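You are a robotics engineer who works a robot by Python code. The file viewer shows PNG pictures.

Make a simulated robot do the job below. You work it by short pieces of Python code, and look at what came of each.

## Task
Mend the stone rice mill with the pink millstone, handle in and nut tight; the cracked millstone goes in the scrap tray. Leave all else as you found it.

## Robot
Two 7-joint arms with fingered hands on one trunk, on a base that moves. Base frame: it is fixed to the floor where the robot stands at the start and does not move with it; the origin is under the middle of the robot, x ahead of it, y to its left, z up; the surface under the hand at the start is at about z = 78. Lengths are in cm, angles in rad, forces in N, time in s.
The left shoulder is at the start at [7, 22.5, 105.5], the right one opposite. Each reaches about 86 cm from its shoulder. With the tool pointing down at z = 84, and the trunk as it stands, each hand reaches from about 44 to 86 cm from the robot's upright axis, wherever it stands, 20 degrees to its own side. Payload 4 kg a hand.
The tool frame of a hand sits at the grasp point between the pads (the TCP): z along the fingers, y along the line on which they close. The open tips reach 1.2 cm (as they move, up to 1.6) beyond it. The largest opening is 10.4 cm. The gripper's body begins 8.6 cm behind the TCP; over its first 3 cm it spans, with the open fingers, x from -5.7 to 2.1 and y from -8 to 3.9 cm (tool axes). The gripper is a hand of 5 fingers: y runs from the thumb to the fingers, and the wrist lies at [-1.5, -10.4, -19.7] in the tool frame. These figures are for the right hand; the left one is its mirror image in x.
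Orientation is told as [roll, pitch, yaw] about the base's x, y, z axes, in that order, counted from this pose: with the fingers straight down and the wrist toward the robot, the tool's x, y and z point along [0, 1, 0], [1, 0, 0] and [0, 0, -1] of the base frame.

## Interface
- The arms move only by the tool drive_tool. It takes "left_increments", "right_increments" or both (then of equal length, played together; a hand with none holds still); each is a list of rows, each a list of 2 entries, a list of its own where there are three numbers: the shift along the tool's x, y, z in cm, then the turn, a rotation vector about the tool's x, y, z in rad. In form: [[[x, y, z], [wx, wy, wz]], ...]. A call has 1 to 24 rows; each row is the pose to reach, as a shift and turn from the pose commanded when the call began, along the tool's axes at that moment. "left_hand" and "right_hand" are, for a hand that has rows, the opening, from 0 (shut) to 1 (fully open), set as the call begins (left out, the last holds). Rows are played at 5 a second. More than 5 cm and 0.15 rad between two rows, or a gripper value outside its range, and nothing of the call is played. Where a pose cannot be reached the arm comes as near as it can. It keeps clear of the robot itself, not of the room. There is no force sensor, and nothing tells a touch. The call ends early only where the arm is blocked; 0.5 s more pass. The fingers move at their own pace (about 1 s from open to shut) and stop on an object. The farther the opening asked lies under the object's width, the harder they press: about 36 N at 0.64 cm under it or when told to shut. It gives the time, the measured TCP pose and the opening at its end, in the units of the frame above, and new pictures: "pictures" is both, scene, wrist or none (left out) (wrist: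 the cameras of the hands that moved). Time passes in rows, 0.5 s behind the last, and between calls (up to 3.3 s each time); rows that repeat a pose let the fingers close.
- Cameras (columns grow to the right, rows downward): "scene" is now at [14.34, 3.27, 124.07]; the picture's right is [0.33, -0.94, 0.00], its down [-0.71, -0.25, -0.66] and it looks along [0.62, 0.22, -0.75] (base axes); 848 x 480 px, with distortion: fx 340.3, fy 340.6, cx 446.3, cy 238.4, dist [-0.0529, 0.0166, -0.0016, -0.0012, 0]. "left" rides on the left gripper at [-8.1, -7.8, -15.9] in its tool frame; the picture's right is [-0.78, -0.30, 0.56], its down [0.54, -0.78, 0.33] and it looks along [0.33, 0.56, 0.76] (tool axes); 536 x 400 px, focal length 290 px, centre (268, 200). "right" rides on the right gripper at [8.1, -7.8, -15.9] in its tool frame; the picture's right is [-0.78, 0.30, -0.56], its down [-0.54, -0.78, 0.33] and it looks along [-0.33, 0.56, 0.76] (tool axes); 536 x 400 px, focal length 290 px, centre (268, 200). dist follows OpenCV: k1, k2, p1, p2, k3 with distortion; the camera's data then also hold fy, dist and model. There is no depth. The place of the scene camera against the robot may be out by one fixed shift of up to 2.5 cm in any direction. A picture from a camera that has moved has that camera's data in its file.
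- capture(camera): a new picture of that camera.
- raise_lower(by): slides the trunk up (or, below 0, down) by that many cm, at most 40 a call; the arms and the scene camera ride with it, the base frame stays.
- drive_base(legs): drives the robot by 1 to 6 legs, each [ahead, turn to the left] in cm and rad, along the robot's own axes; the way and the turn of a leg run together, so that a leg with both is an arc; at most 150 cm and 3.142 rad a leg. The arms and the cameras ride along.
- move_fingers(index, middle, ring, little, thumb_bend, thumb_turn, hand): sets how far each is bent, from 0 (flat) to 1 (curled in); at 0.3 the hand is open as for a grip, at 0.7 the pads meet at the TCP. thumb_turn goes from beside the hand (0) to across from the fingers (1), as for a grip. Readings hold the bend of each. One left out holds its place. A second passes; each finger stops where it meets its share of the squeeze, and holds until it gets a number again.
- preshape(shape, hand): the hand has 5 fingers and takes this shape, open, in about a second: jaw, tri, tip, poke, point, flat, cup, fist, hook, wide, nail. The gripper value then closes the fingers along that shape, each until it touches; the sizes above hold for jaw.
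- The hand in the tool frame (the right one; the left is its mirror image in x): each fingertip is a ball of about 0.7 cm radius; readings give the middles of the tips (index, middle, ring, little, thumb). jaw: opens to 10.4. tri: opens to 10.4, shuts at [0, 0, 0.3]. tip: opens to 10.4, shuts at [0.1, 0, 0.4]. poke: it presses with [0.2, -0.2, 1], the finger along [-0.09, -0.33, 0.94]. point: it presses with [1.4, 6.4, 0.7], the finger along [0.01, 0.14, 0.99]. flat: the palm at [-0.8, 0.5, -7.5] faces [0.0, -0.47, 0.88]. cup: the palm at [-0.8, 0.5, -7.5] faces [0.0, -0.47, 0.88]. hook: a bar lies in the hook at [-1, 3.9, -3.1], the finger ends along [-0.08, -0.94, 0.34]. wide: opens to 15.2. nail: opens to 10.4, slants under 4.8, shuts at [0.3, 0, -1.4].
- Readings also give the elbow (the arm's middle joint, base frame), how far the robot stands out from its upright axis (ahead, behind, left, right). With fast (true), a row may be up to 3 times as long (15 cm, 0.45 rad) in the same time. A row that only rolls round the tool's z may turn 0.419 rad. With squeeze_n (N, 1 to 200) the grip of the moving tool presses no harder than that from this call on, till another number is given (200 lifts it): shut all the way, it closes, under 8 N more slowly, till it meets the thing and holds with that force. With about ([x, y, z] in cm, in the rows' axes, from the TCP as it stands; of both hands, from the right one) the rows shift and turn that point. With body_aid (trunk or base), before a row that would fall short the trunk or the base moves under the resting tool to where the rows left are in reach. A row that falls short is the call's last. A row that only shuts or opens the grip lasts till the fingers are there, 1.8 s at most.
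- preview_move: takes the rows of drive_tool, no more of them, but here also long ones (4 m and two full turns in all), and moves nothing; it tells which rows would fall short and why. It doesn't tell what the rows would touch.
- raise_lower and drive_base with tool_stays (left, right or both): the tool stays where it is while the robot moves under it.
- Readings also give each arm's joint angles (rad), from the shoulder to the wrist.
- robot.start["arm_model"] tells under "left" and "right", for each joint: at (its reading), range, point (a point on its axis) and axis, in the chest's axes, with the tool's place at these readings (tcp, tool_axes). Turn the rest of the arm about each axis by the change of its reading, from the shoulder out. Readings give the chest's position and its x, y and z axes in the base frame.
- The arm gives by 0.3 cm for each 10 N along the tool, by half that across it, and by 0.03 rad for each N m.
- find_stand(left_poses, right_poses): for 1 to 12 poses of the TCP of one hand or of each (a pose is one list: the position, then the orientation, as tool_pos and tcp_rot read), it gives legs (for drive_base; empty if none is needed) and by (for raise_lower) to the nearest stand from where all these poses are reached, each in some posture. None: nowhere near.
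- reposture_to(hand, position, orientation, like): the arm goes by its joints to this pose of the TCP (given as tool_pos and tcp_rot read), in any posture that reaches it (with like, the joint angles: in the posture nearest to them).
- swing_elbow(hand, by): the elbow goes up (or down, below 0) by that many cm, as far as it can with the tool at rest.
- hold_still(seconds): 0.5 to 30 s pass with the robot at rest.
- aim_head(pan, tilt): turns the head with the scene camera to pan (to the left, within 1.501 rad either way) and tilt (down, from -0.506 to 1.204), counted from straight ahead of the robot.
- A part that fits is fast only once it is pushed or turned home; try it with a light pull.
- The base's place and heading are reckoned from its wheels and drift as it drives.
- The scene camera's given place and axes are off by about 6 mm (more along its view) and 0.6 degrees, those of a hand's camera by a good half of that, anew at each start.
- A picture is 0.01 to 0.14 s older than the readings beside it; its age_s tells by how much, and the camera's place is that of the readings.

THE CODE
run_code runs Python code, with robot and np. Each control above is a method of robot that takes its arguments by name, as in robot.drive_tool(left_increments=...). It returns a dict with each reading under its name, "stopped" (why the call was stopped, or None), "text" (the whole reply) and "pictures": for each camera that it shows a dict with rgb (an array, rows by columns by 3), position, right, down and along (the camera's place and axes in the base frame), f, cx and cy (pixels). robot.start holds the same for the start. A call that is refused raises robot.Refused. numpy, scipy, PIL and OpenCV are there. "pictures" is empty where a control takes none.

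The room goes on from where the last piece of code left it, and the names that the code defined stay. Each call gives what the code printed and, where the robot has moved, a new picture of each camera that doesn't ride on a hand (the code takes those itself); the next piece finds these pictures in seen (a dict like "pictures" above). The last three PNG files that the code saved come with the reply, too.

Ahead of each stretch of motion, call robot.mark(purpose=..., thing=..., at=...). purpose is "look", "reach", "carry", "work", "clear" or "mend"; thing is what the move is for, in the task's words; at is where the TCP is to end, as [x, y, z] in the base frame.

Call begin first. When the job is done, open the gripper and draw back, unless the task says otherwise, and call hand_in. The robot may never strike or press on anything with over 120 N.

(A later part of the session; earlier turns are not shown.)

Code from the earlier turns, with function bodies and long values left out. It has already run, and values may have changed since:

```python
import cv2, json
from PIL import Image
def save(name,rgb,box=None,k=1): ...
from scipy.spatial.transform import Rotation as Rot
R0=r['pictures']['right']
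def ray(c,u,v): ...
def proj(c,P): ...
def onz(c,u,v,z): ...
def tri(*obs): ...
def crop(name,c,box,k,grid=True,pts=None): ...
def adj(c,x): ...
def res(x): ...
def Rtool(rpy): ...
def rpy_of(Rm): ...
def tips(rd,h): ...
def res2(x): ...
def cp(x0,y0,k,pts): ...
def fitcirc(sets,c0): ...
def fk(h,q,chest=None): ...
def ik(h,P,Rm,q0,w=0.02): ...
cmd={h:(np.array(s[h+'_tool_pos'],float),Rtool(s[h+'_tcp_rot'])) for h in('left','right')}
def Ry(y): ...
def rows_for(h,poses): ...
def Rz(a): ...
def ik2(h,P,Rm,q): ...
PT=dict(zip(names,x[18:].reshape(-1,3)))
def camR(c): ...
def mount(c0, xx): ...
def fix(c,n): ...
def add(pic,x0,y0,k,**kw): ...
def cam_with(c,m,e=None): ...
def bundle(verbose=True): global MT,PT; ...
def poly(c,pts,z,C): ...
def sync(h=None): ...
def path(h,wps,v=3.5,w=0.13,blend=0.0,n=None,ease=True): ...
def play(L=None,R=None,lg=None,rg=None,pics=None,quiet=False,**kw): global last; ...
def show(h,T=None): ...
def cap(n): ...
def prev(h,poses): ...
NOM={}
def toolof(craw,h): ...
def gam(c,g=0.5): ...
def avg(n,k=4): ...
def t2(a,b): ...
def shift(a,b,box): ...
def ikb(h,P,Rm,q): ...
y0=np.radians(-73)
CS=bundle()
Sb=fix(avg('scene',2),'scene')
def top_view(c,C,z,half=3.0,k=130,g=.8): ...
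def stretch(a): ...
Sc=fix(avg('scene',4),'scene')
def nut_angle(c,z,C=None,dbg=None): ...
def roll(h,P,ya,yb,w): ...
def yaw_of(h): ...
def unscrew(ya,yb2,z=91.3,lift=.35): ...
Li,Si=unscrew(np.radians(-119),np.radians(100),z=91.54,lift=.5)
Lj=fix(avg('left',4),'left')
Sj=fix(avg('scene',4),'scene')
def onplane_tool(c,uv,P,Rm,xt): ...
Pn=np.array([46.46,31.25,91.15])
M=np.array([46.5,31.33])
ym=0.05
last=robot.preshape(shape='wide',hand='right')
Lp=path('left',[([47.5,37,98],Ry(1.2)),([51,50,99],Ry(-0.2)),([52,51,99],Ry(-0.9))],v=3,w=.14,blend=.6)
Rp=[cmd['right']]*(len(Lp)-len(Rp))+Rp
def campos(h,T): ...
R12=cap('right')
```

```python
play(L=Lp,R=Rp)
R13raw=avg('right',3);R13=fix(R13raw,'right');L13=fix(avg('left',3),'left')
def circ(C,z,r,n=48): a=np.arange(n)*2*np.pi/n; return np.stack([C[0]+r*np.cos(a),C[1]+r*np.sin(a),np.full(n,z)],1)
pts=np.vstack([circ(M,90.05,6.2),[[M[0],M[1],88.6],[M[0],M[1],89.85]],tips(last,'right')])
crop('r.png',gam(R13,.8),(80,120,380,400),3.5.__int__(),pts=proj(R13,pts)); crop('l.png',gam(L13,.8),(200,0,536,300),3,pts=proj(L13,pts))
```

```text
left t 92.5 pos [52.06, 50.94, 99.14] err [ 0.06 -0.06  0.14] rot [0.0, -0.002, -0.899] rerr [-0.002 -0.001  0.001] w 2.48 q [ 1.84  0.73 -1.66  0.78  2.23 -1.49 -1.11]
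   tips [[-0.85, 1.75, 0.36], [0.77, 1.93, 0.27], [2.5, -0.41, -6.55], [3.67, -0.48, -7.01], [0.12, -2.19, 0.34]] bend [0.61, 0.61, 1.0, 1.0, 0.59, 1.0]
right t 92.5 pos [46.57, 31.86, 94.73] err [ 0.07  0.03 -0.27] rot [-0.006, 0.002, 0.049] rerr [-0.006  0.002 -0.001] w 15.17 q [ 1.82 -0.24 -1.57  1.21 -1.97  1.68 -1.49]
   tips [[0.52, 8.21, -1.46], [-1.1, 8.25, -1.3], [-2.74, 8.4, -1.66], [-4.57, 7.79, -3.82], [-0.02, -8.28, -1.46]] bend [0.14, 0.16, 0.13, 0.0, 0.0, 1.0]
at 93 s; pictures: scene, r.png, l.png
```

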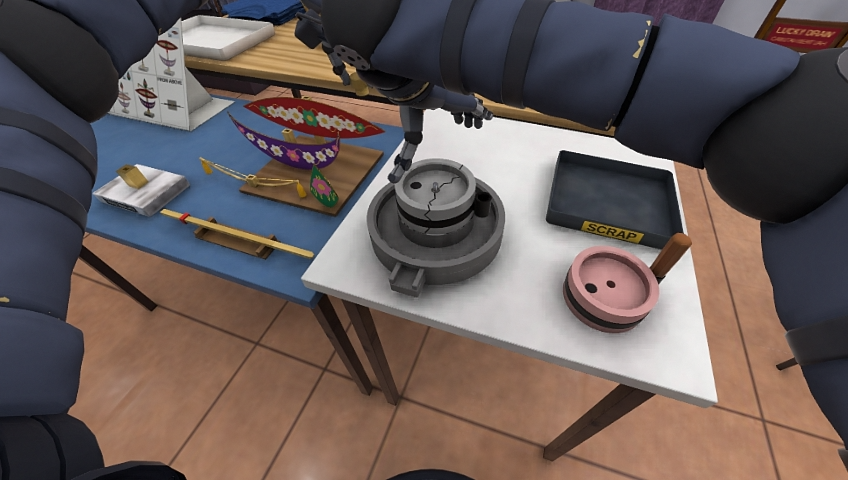

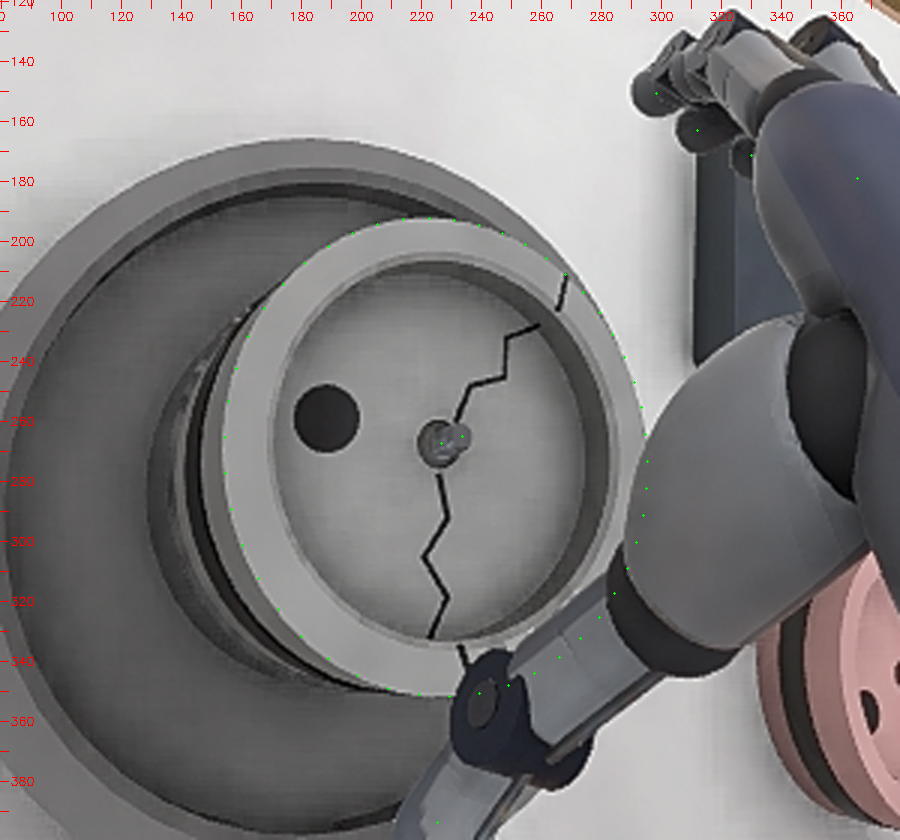

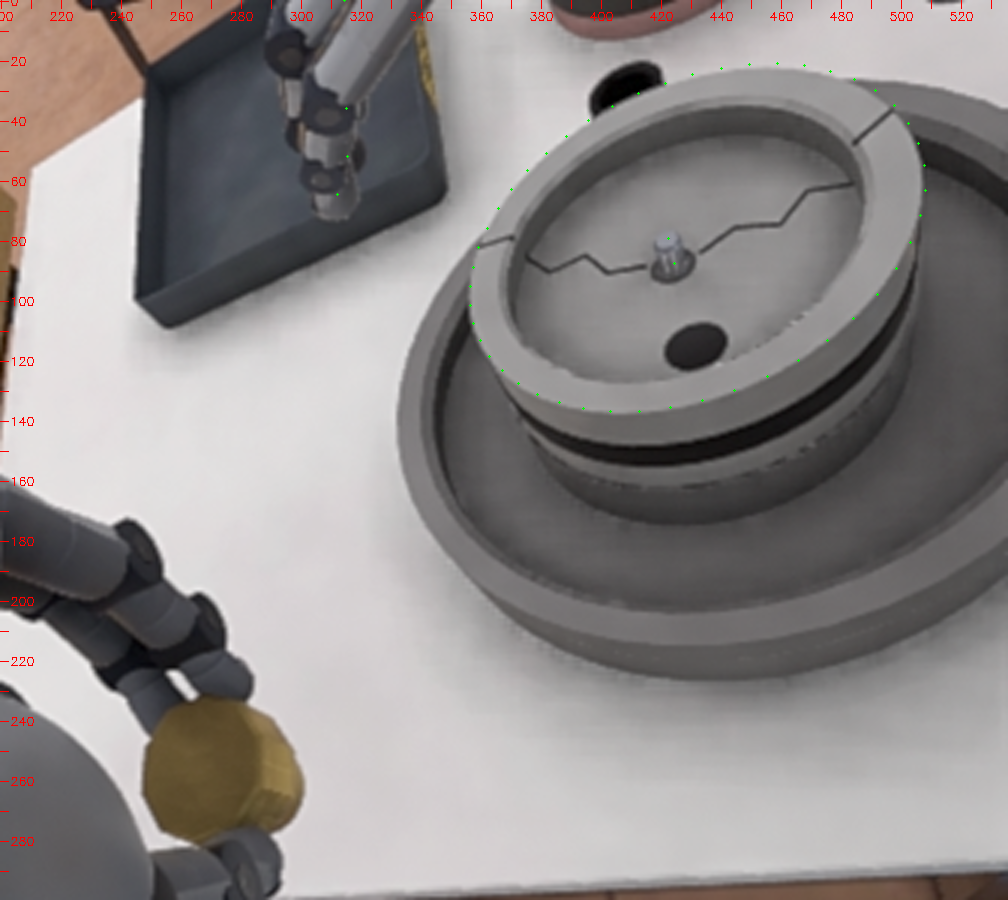

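```python
G=np.array([46.45,31.83,87.7])
play(R=path('right',[(G,Ry(ym))],v=2))
play(R=[cmd['right']],rg=0.0)
R14raw=avg('right',3);R14=fix(R14raw,'right');L14=fix(avg('left',3),'left')
pts=np.vstack([circ(M,90.05,6.2),[[M[0],M[1],88.6],[M[0],M[1],89.85]],tips(last,'right')])
print(tips(last,'right').round(2), np.hypot(*(tips(last,'right')[:,:2]-M).T).round(2))
crop('r.png',gam(R14,.8),(100,100,400,400),3,pts=proj(R14,pts)); crop('l.png',gam(L14,.8),(300,0,536,200),4,pts=proj(L14,pts))
crop('a.png',gam(cap('scene'),.8),(360,110,520,270),6)
```

```text
right t 94.0 pos [46.31, 31.65, 87.77] err [-0.14 -0.18  0.07] rot [-0.002, 0.003, 0.053] rerr [-0.002  0.003  0.003] w 15.18 q [ 1.71 -0.23 -1.66  1.26 -2.04  1.6  -1.4 ]
   tips [[0.52, 8.21, -1.46], [-1.1, 8.25, -1.3], [-2.74, 8.4, -1.66], [-4.57, 7.79, -3.82], [-0.03, -8.43, -1.4]] bend [0.14, 0.16, 0.13, 0.0, 0.0, 1.0]
right t 95.5 pos [46.36, 31.64, 87.8] err [-0.09 -0.19  0.1 ] rot [0.0, 0.003, 0.053] rerr [-0.     0.003  0.003] w 13.85 q [ 1.71 -0.23 -1.66  1.26 -2.04  1.6  -1.4 ]
   tips [[0.63, 7.13, -0.66], [-1.04, 6.84, -0.22], [-2.69, 6.55, -0.37], [-4.32, 6.15, -2.26], [-0.04, -8.28, -1.3]] bend [0.23, 0.25, 0.26, 0.25, 0.0, 1.0]
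[[53.45 32.65 88.44]
 [53.25 30.96 88.  ]
 [53.04 29.3  88.15]
 [52.74 27.65 90.04]
 [38.1  31.16 89.12]] [7.07 6.76 6.85 7.24 8.4 ]
at 96 s; pictures: scene, r.png, l.png, a.png
```

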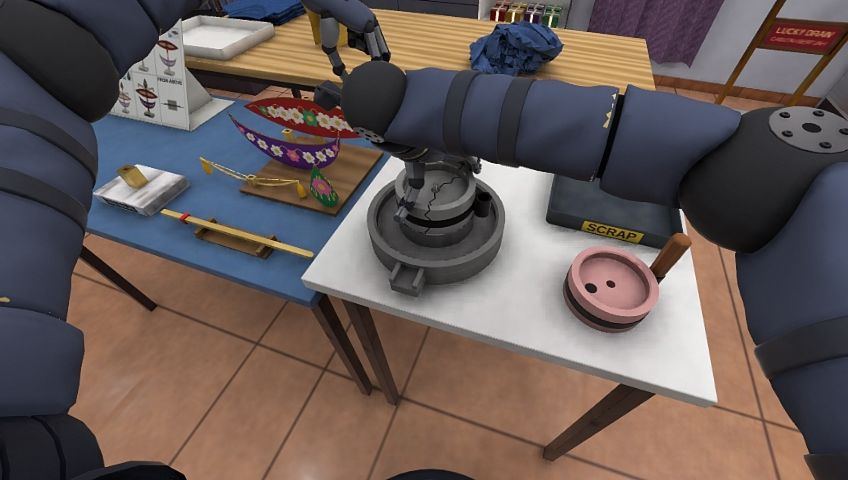

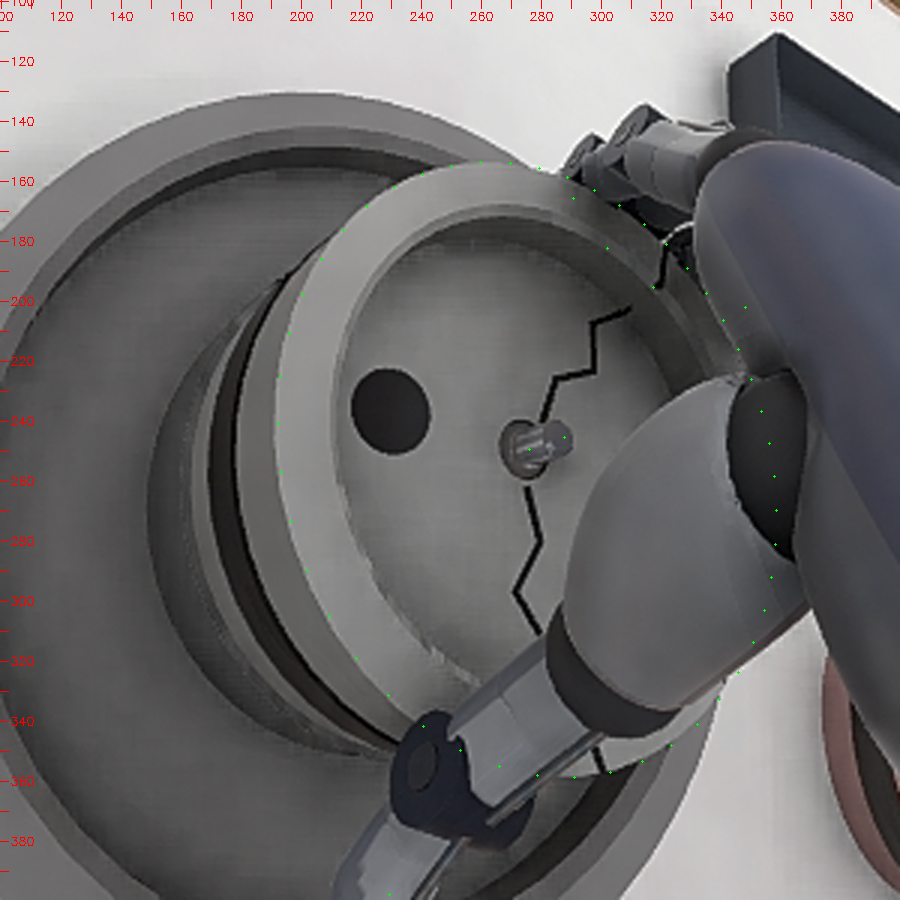

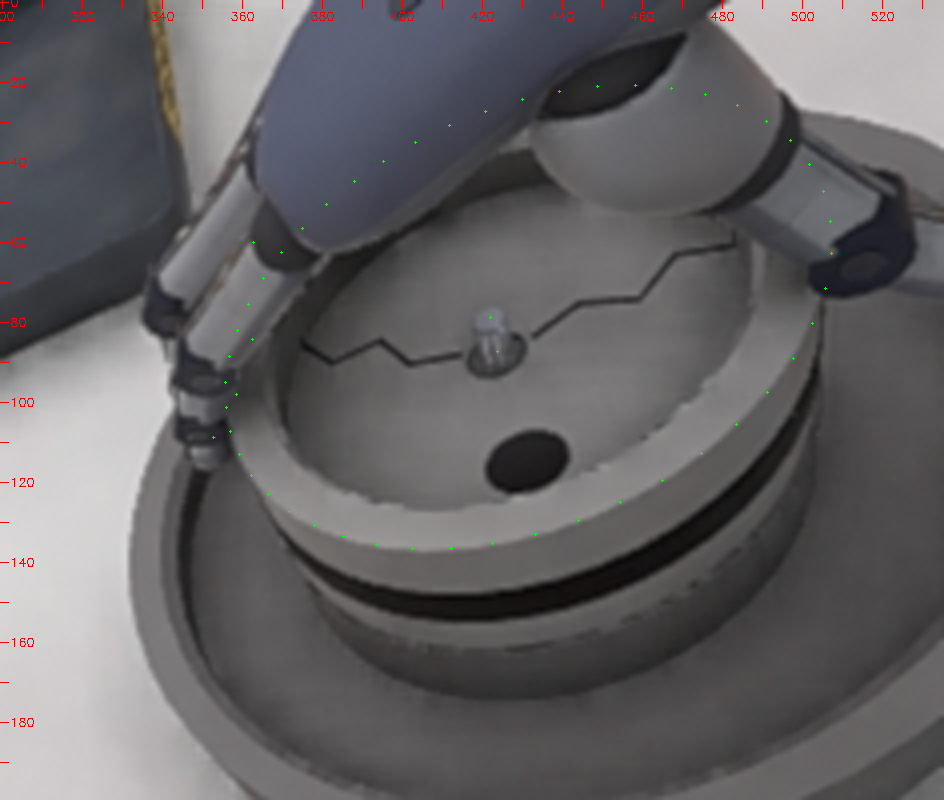

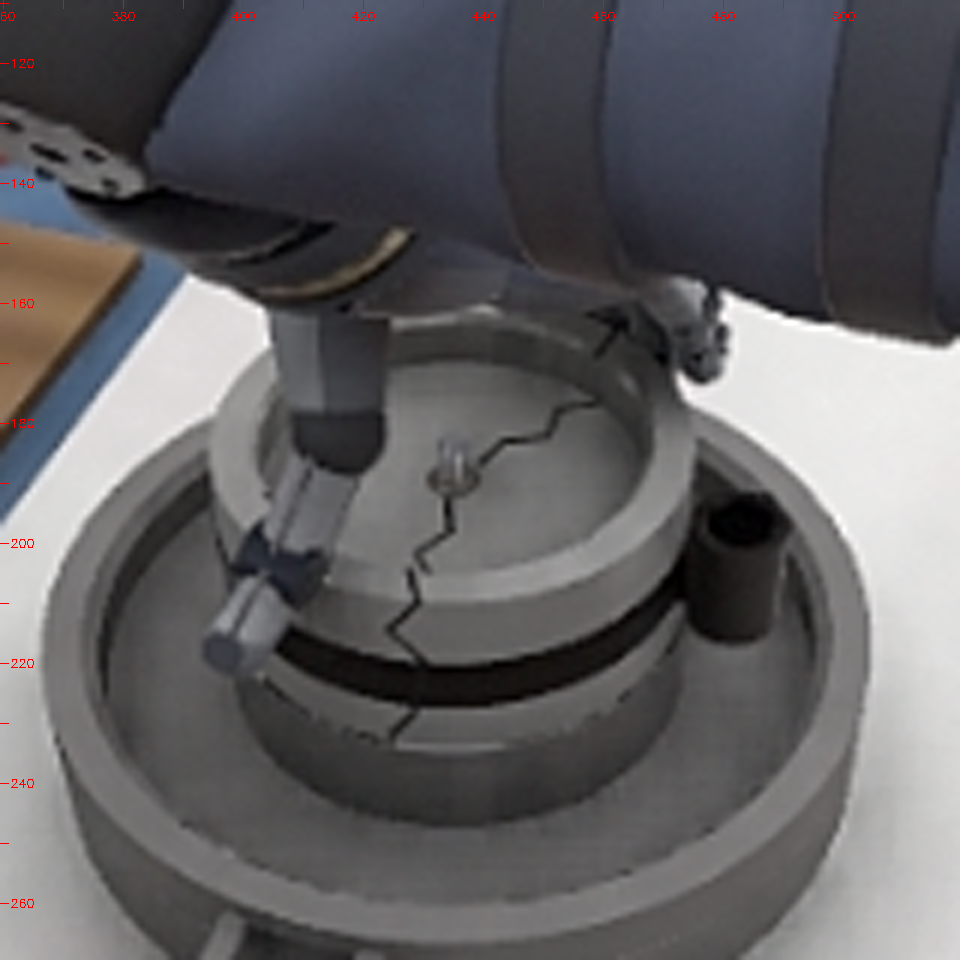

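```python
def toolcam():
    t,C=NOM['right']; c=dict(position=t,right=C[:,0],down=C[:,1],along=C[:,2],f=290.2,cx=268.,cy=200.); return fix(c,'right')
TC=toolcam()
def onx(uv,xt):
    o,d=ray(TC,*uv); return (o+d*(xt-o[0])/d[0]).round(2)
ims=[]
for c in(R0,R12,R13,R14):
    a=cv2.resize(np.asarray(gam(c,.6)['rgb'])[100:400,200:360],None,fx=3,fy=3,interpolation=cv2.INTER_CUBIC); ims.append(a)
Image.fromarray(np.hstack(ims)).save('a.png')
```

```text
at 96 s; pictures: a.png
```

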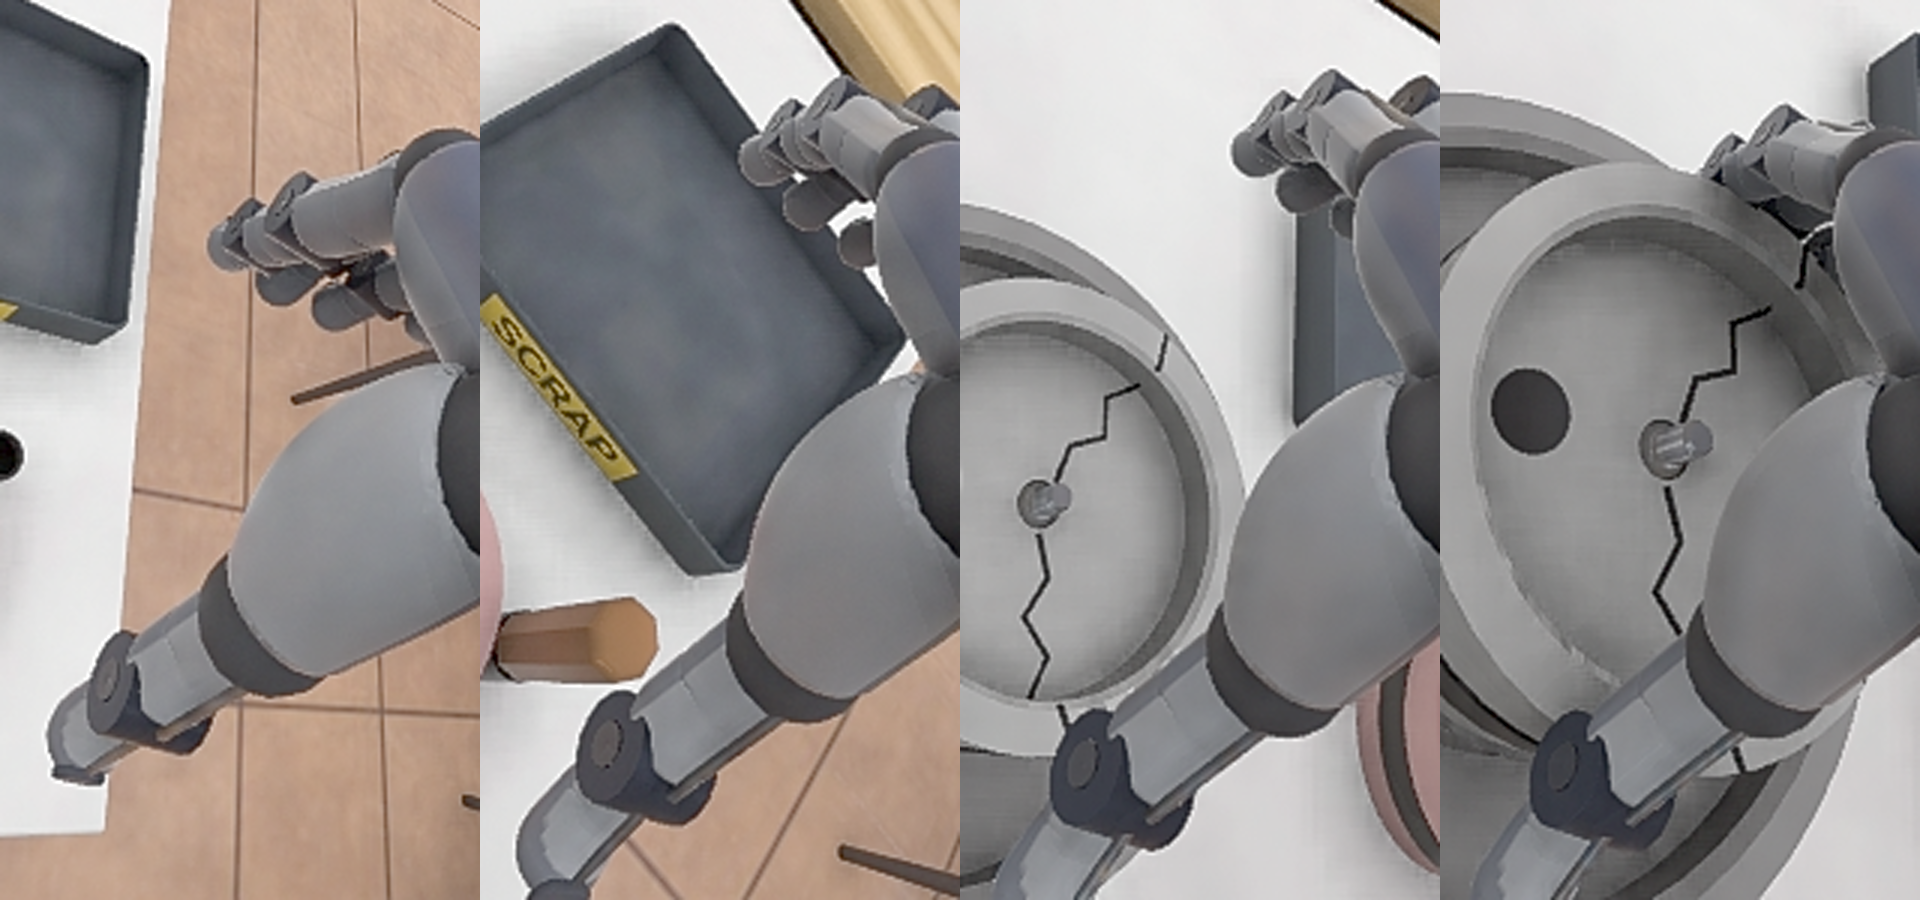

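```python
def P3(i,X,Y): return (200+(X-480*i)/3-.5,100+Y/3-.5)
for nm,i,IP,MCP,DIP,PIP,tips_ in[('jaw',0,(109,685),(232,610),(236,222),(287,197),((-5.95,.24),(5.83,.33))),('wide14.6',1,(605,742),(757,635),(785,122),(832,100),((-7.81,-.95),(8.03,-1.21))),('wide',2,(1082,765),(1238,655),(1274,114),(1320,94),((-8.28,-1.46),(8.21,-1.46))),('now',3,(1562,767),(1720,655),(1722,158),(1772,130),((-8.28,-1.3),(7.13,-.66)))]:
    print(nm,'thumb tip',tips_[0],'IP',onx(P3(i,*IP),.95),'MCP',onx(P3(i,*MCP),.9),'| index tip',tips_[1],'DIP',onx(P3(i,*DIP),1.45),'PIP',onx(P3(i,*PIP),1.55))
print('IP disc edges',onx(P3(3,1532,775),.95),onx(P3(3,1575,712),.95),onx(P3(3,1600,770),.95))
```

```text
jaw thumb tip (-5.95, 0.24) IP [ 0.95 -5.49 -1.95] MCP [ 0.9  -4.36 -4.94] | index tip (5.83, 0.33) DIP [ 1.45  5.18 -1.29] PIP [ 1.55  4.57 -3.6 ]
wide14.6 thumb tip (-7.81, -0.95) IP [ 0.95 -6.34 -3.11] MCP [ 0.9  -4.79 -6.21] | index tip (8.03, -1.21) DIP [ 1.45  7.49 -3.05] PIP [ 1.55  6.65 -5.05]
wide thumb tip (-8.28, -1.46) IP [ 0.95 -6.66 -3.24] MCP [ 0.9  -5.06 -6.34] | index tip (8.21, -1.46) DIP [ 1.45  7.55 -3.36] PIP [ 1.55  6.65 -5.3 ]
now thumb tip (-8.28, -1.3) IP [ 0.95 -6.69 -3.26] MCP [ 0.9  -5.06 -6.38] | index tip (7.13, -0.66) DIP [ 1.45  6.6  -2.51] PIP [ 1.55  6.   -4.6 ]
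IP disc edges [ 0.95 -6.86 -2.41] [ 0.95 -5.9  -3.12] [ 0.95 -6.65 -4.34]
at 96 s; pictures: none, as the robot has not moved
```

```python
beta=np.radians(4)
def Rg(y): return Ry(y)@Rot.from_euler('x',beta).as_matrix()
OFF=np.array([-0.45,0.95,-1.72])
def tcp_for(C,y): return np.array(C,float)-Rg(y)@OFF
G=tcp_for([M[0],M[1],90.05],ym); print(G)
robot.mark(purpose='mend',thing='cracked millstone',at=G.tolist())
play(R=[cmd['right']]+path('right',[(G,Rg(ym))],v=.6,ease=False),rg=1.0)
play(R=[cmd['right']],rg=0.0)
R15raw=avg('right',3);R15=fix(R15raw,'right');L15=fix(avg('left',3),'left')
pts=np.vstack([circ(M,90.05,6.2),[[M[0],M[1],88.6],[M[0],M[1],89.85]],tips(last,'right')])
print(tips(last,'right').round(2), np.hypot(*(tips(last,'right')[:,:2]-M).T).round(2))
crop('r.png',gam(R15,.8),(100,100,400,400),3,pts=proj(R15,pts)); crop('l.png',gam(L15,.8),(300,0,536,200),4,pts=proj(L15,pts))
crop('a.png',gam(cap('scene'),.8),(360,110,520,270),6)
```

```text
[45.4111767  31.72607651 88.40045848]
right t 97.8 pos [45.41, 31.64, 88.36] err [-0.   -0.09 -0.04] rot [-0.003, 0.071, 0.052] rerr [-0.003  0.001  0.002] w 15.18 q [ 1.71 -0.22 -1.62  1.25 -1.98  1.62 -1.43]
   tips [[0.56, 8.3, -1.36], [-1.14, 8.26, -1.31], [-2.76, 8.39, -1.69], [-4.57, 7.75, -3.82], [0.04, -8.41, -1.5]] bend [0.14, 0.16, 0.12, 0.0, 0.0, 1.0]
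right t 100.4 pos [45.45, 31.65, 88.4] err [ 0.04 -0.08 -0.  ] rot [0.0, 0.072, 0.057] rerr [-0.     0.002  0.007] w 13.47 q [ 1.71 -0.22 -1.62  1.25 -1.98  1.62 -1.43]
   tips [[0.64, 7.47, -0.97], [-1.08, 7.6, -0.75], [-2.74, 7.12, -0.73], [-4.27, 6.79, -2.7], [-0.06, -5.67, -0.03]] bend [0.21, 0.21, 0.22, 0.15, 0.1, 1.0]
[[52.92 32.72 88.83]
 [53.13 31.01 88.6 ]
 [52.75 29.32 88.62]
 [52.65 27.78 90.6 ]
 [39.81 31.27 88.84]] [6.57 6.64 6.56 7.1  6.69]
at 100 s; pictures: scene, r.png, l.png, a.png
```

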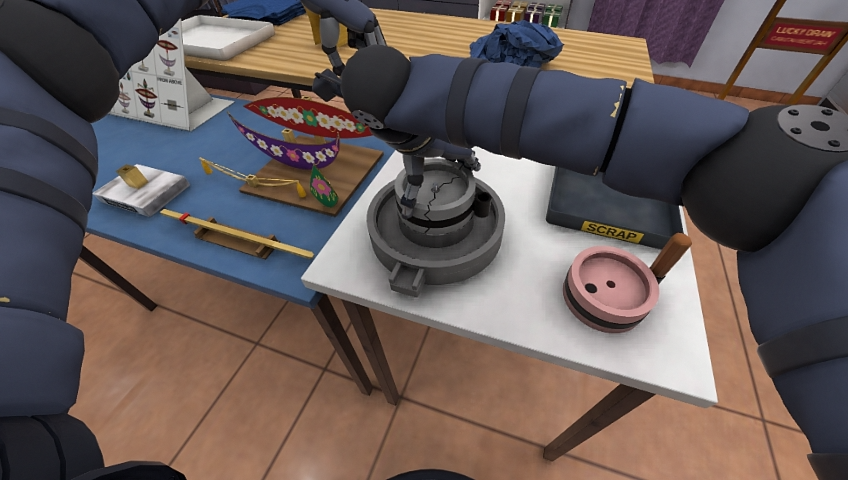

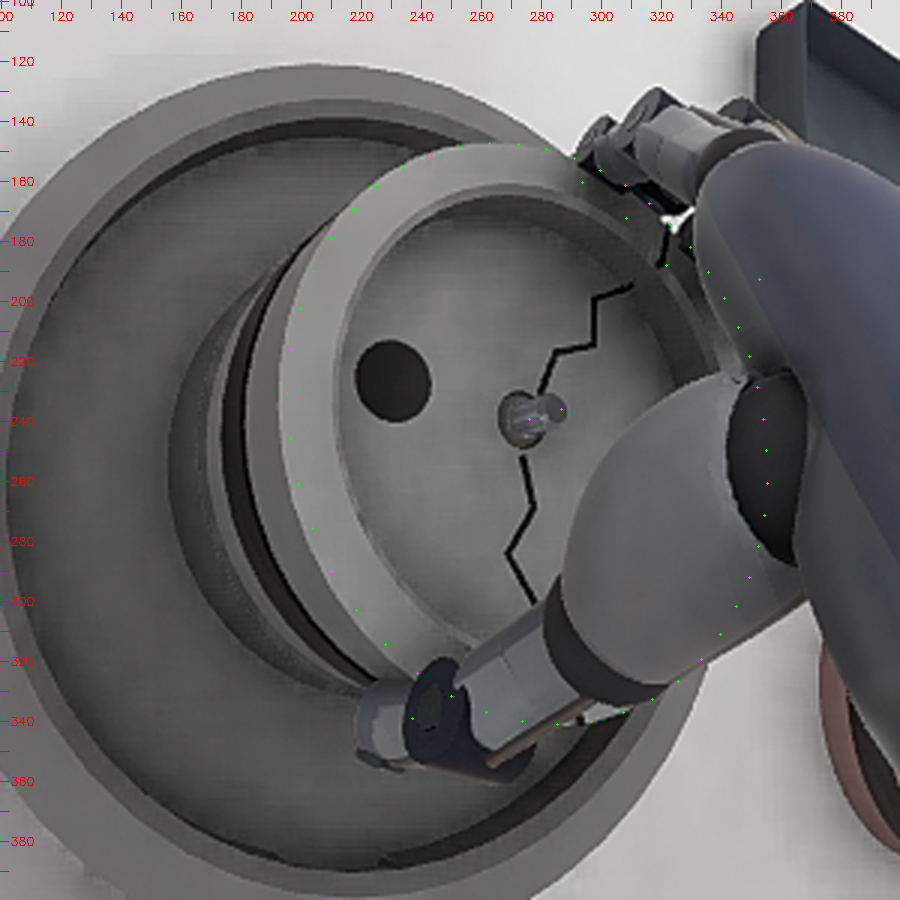

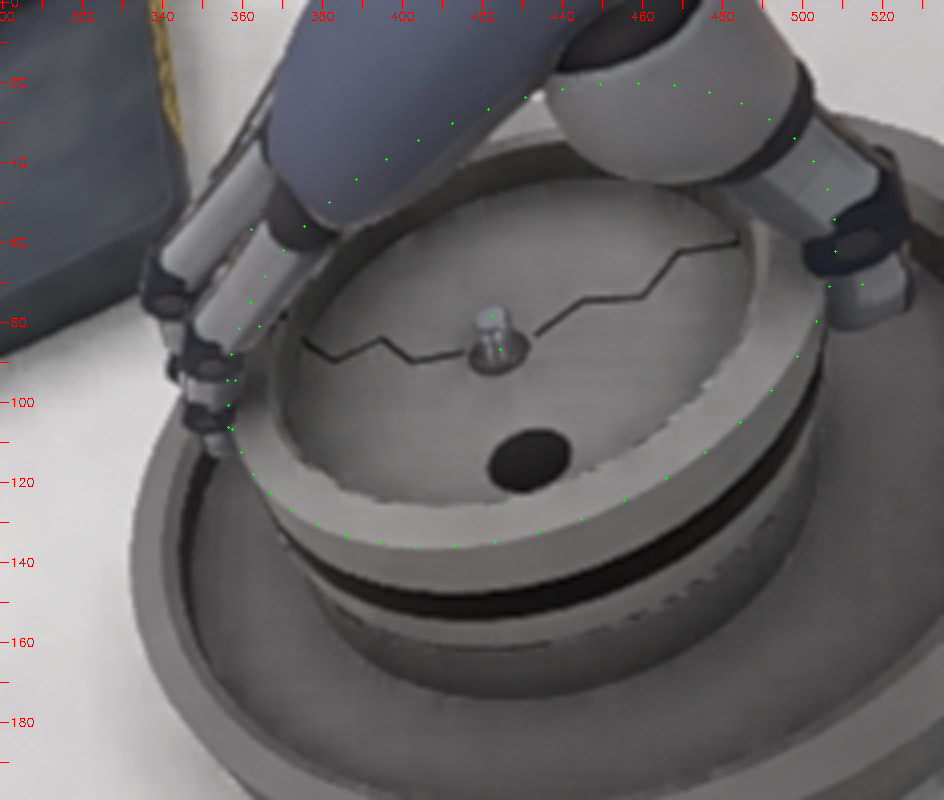

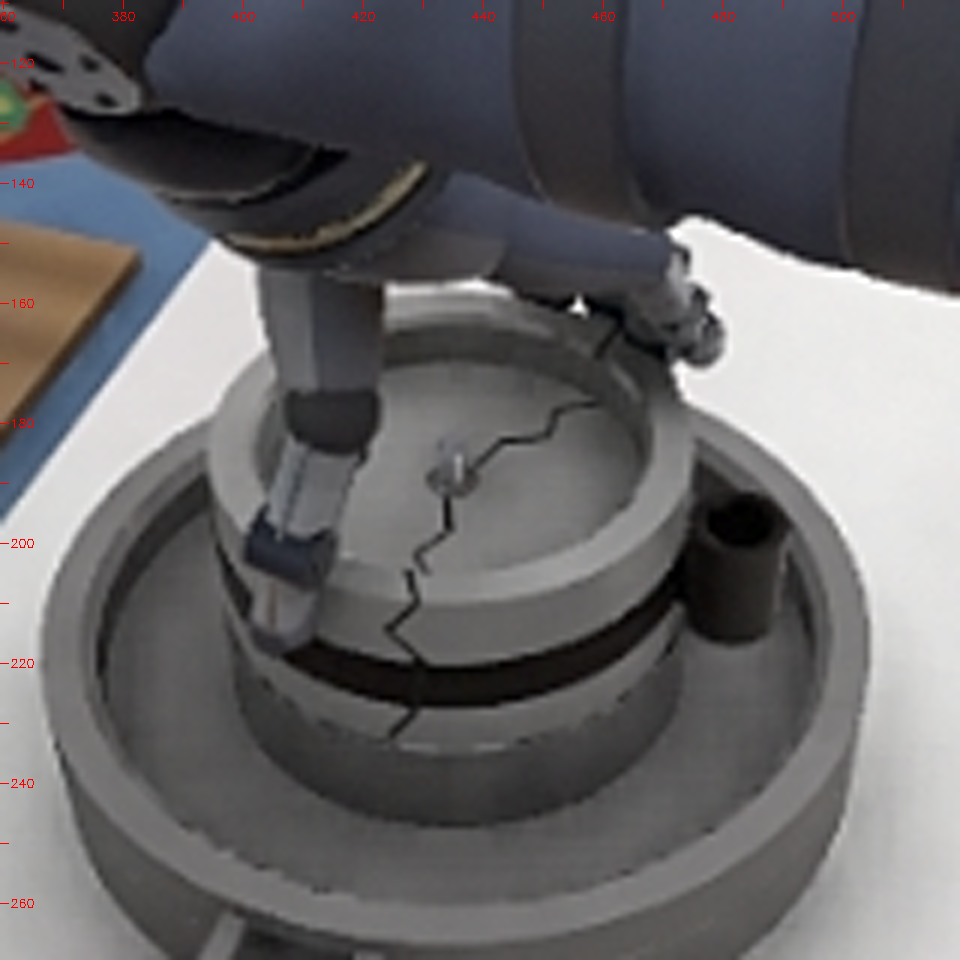

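```python
robot.mark(purpose='carry',thing='cracked millstone',at=[73,9.4,81.6])
Gm=G.copy()
play(R=path('right',[(G+[0,0,2.2],Rg(ym))],v=.6,ease=False))
R16raw=avg('right',3);R16=fix(R16raw,'right');L16=fix(avg('left',3),'left')
dz=last['right_tool_pos'][2]-88.4
pts=np.vstack([circ(M,90.05+dz,6.2),[[M[0],M[1],88.6+dz]]])
crop('r.png',gam(R16,.8),(100,100,400,400),3,pts=proj(R16,pts)); crop('l.png',gam(L16,.8),(300,0,536,200),4,pts=proj(L16,pts))
print('feed hole shift in hand cam',shift(R15,R16,(212,205,250,246)))
```

```text
right t 101.7 pos [45.53, 31.67, 90.25] err [ 0.12 -0.06 -0.35] rot [0.0, 0.078, 0.053] rerr [-0.     0.008  0.003] w 12.75 q [ 1.74 -0.23 -1.6   1.23 -1.95  1.64 -1.46]
   tips [[0.65, 7.4, -0.94], [-1.14, 7.5, -0.7], [-2.78, 7.02, -0.54], [-4.24, 6.72, -2.63], [0.01, -5.74, 0.16]] bend [0.22, 0.21, 0.23, 0.16, 0.38, 1.0]
feed hole shift in hand cam [-1.68  0.77]
at 102 s; pictures: scene, r.png, l.png
```

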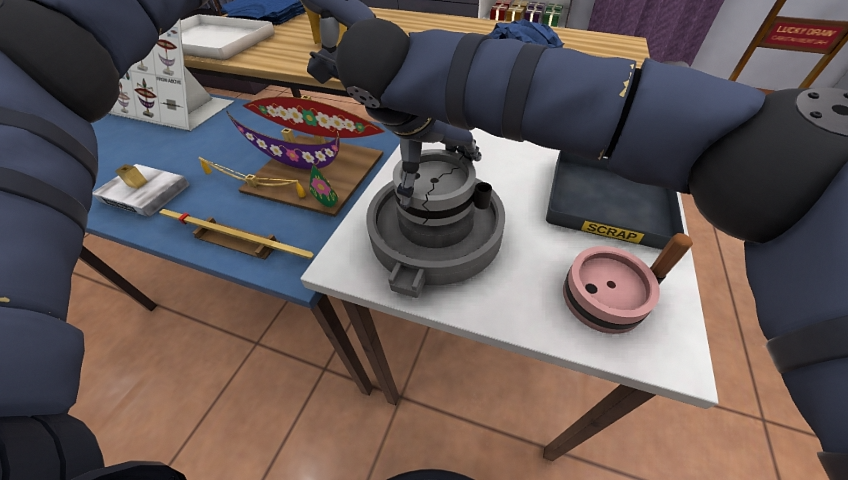

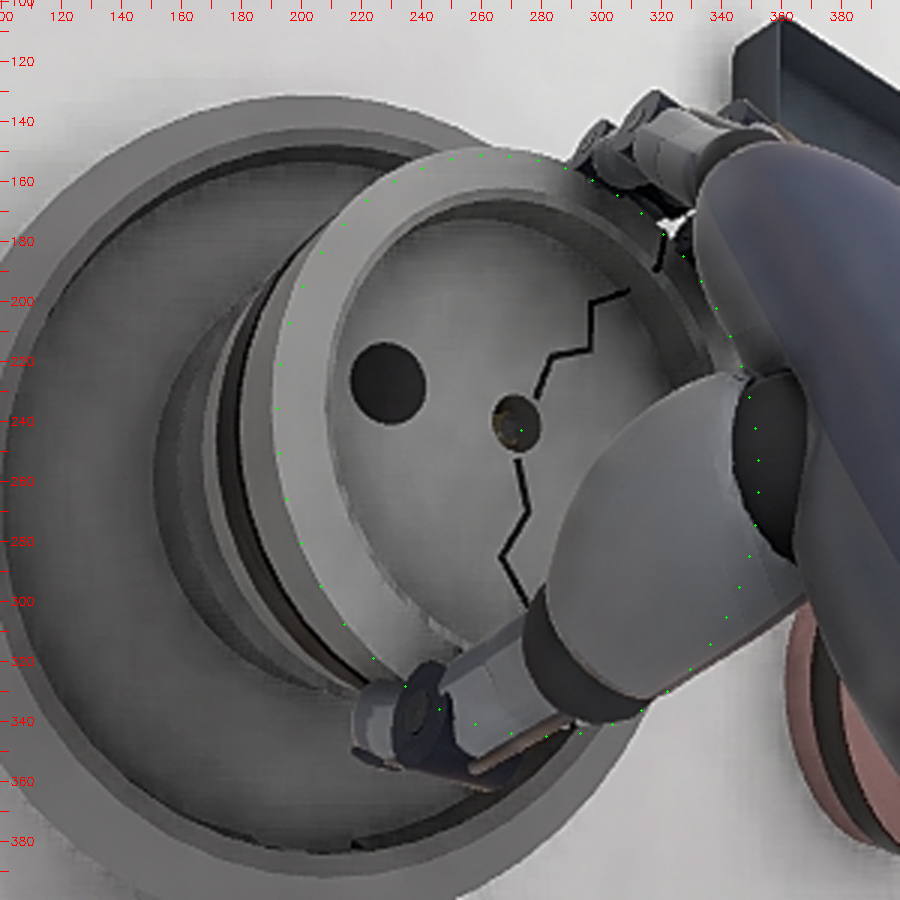

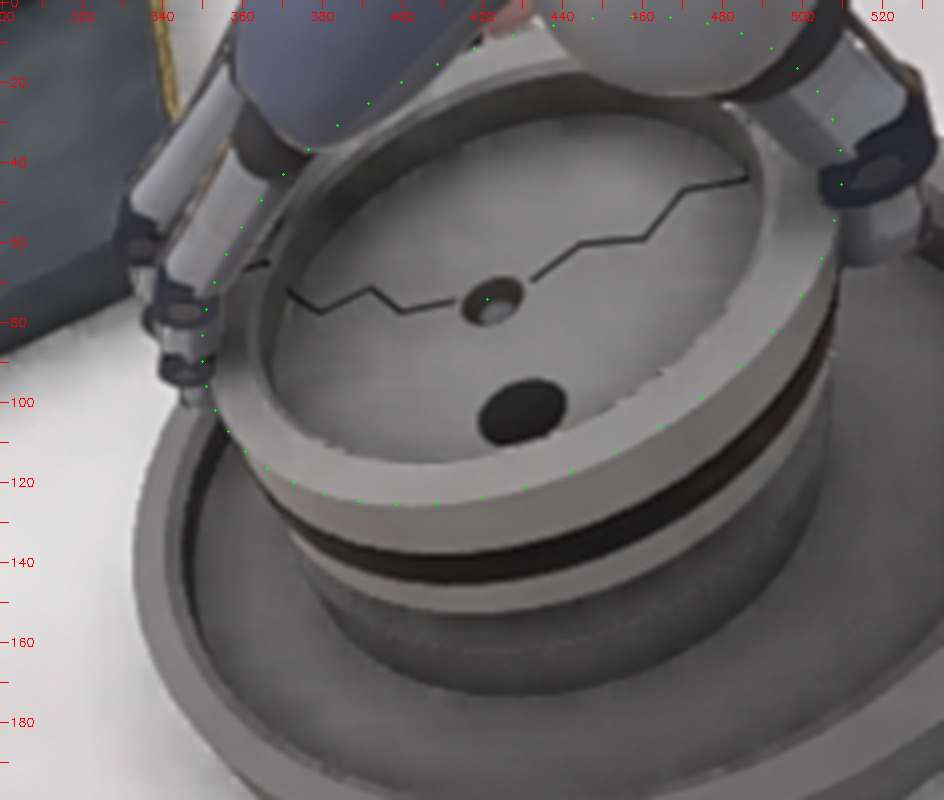

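```python
play(R=path('right',[(G+[0,0,6.8],Rg(ym))],v=1.3))
R17raw=avg('right',3);R17=fix(R17raw,'right');L17raw=avg('left',3);L17=fix(L17raw,'left')
crop('r.png',gam(R17,.8),(100,100,400,400),3); crop('l.png',gam(L17,.8),(300,0,536,200),4)
print('feed hole shift in hand cam',shift(R16,R17,(212,205,250,246)),shift(R16,R17,(260,227,284,255)))
for uv,z in[((521/2*0+527/2,215/2),81.9)]: pass
cs=[]
for X,Y in [(527,215),(683,428),(548,583),(350,312)]: pass
print([onz(CS['R'],*cp(80,50,6,[XY])[0],81.9).round(1) for XY in [(288,88),(1018,412),(975,948),(92,700)]])
```

```text
right t 103.6 pos [45.48, 31.54, 95.11] err [ 0.07 -0.19 -0.09] rot [-0.001, 0.071, 0.054] rerr [-0.001  0.001  0.004] w 12.68 q [ 1.82 -0.23 -1.54  1.21 -1.91  1.69 -1.5 ]
   tips [[0.56, 7.44, -0.84], [-1.03, 7.5, -0.64], [-2.78, 7.02, -0.54], [-4.24, 6.72, -2.63], [0.01, -5.74, 0.16]] bend [0.22, 0.21, 0.23, 0.16, 0.38, 1.0]
feed hole shift in hand cam [-0.45  0.07] [-0.76  0.05]
[array([78.6, 22.4, 81.9]), array([85.9,  1.3, 81.9]), array([67.6, -4.7, 81.9]), array([60.7, 16.4, 81.9])]
at 104 s; pictures: scene, r.png, l.png
```

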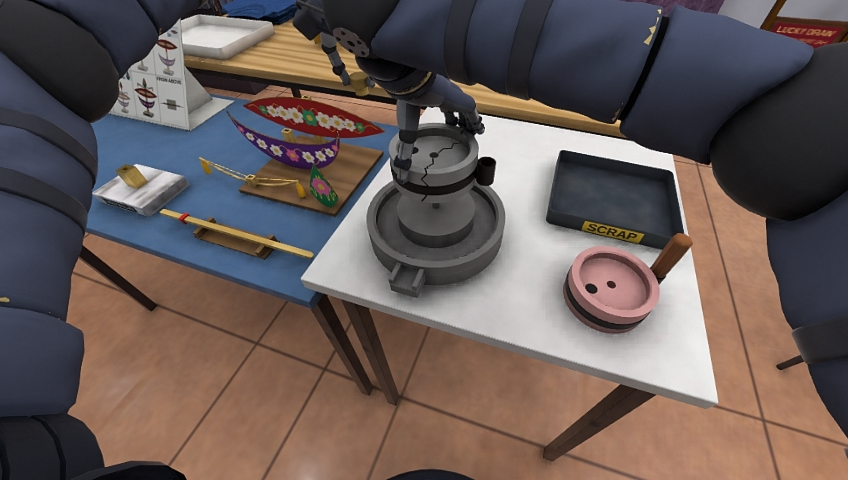

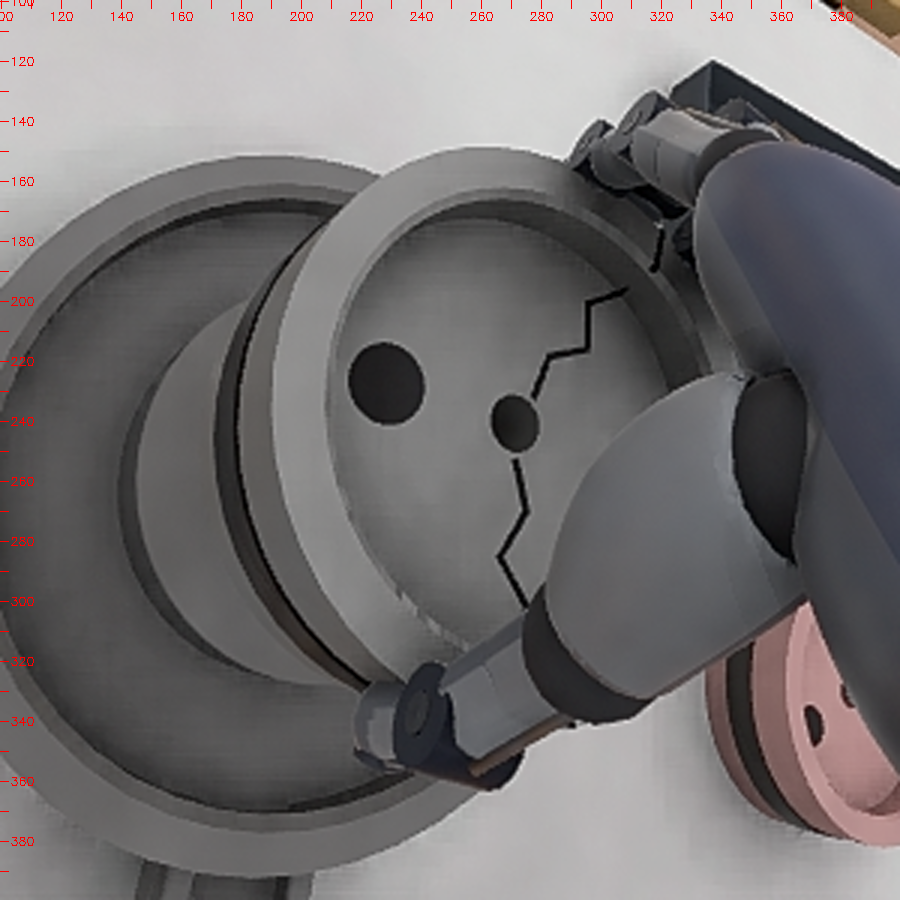

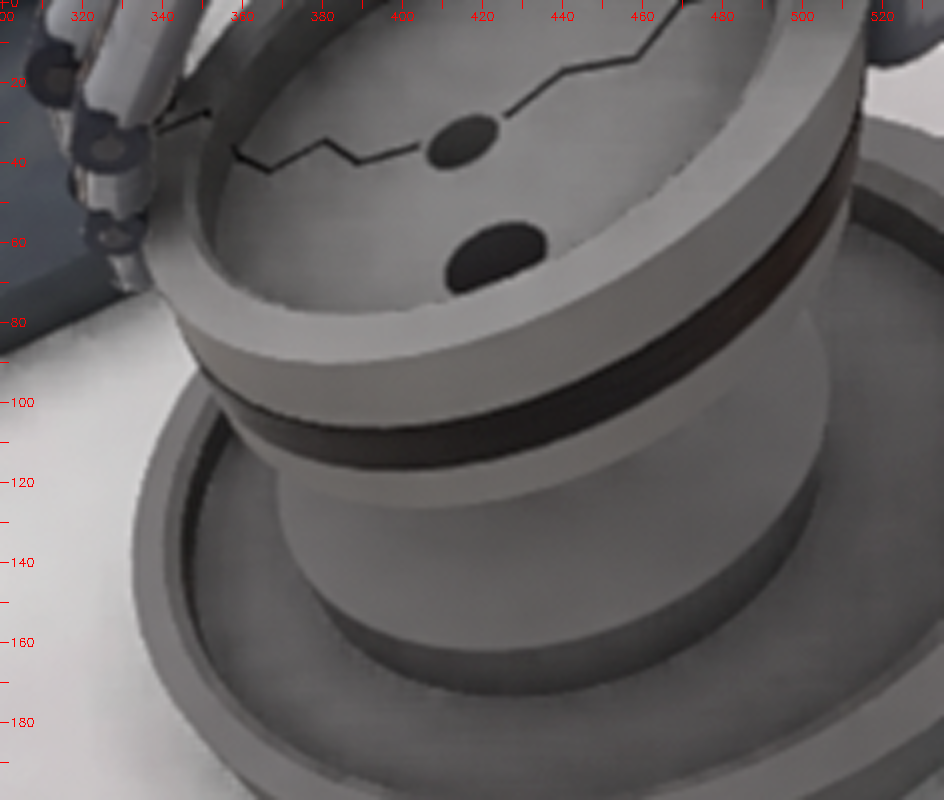

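```python
yt=0.15
Gt=tcp_for([72.9,9.8,83.2],yt)+[0,0,.2]; print(Gt)
c=cmd['right'][0]
Rp=path('right',[(c+[7,-5.5,0],Rg(.08)),(Gt+[-2,1.6,8],Rg(yt)),(Gt+[0,0,5],Rg(yt))],v=3.4,blend=.8)
print(len(Rp)); play(R=Rp)
R18raw=avg('right',2);R18=fix(R18raw,'right')
tray=np.array([[78.6,22.4,81.9],[85.9,1.3,81.9],[67.6,-4.7,81.9],[60.7,16.4,81.9]])
pts=np.vstack([tray,circ([72.9,9.8],78.2,6.25),circ([72.9,9.8],88.2,6.25)])
crop('r.png',gam(R18,.7),(0,0,536,400),2,pts=proj(R18,pts))
S18=cap('scene');crop('a.png',gam(S18,.7),(520,90,720,290),5,pts=proj(S18,pts))
print('hole shift',shift(R17,R18,(260,227,284,255)))
```

```text
[71.77707461 10.08539683 81.75045848]
12
right t 107.1 pos [71.83, 10.03, 86.83] err [ 0.05 -0.06  0.08] rot [-0.003, 0.073, 0.15] rerr [-0.003  0.003  0.   ] w 12.67 q [ 1.62  0.35 -1.61  1.12 -2.    1.24 -2.14]
   tips [[0.57, 7.31, -0.77], [-1.0, 7.39, -0.61], [-2.67, 6.92, -0.55], [-4.24, 6.72, -2.63], [-0.07, -5.81, 0.15]] bend [0.22, 0.22, 0.24, 0.16, 0.38, 1.0]
hole shift [-1.09  0.7 ]
at 107 s; pictures: scene, r.png, a.png
```

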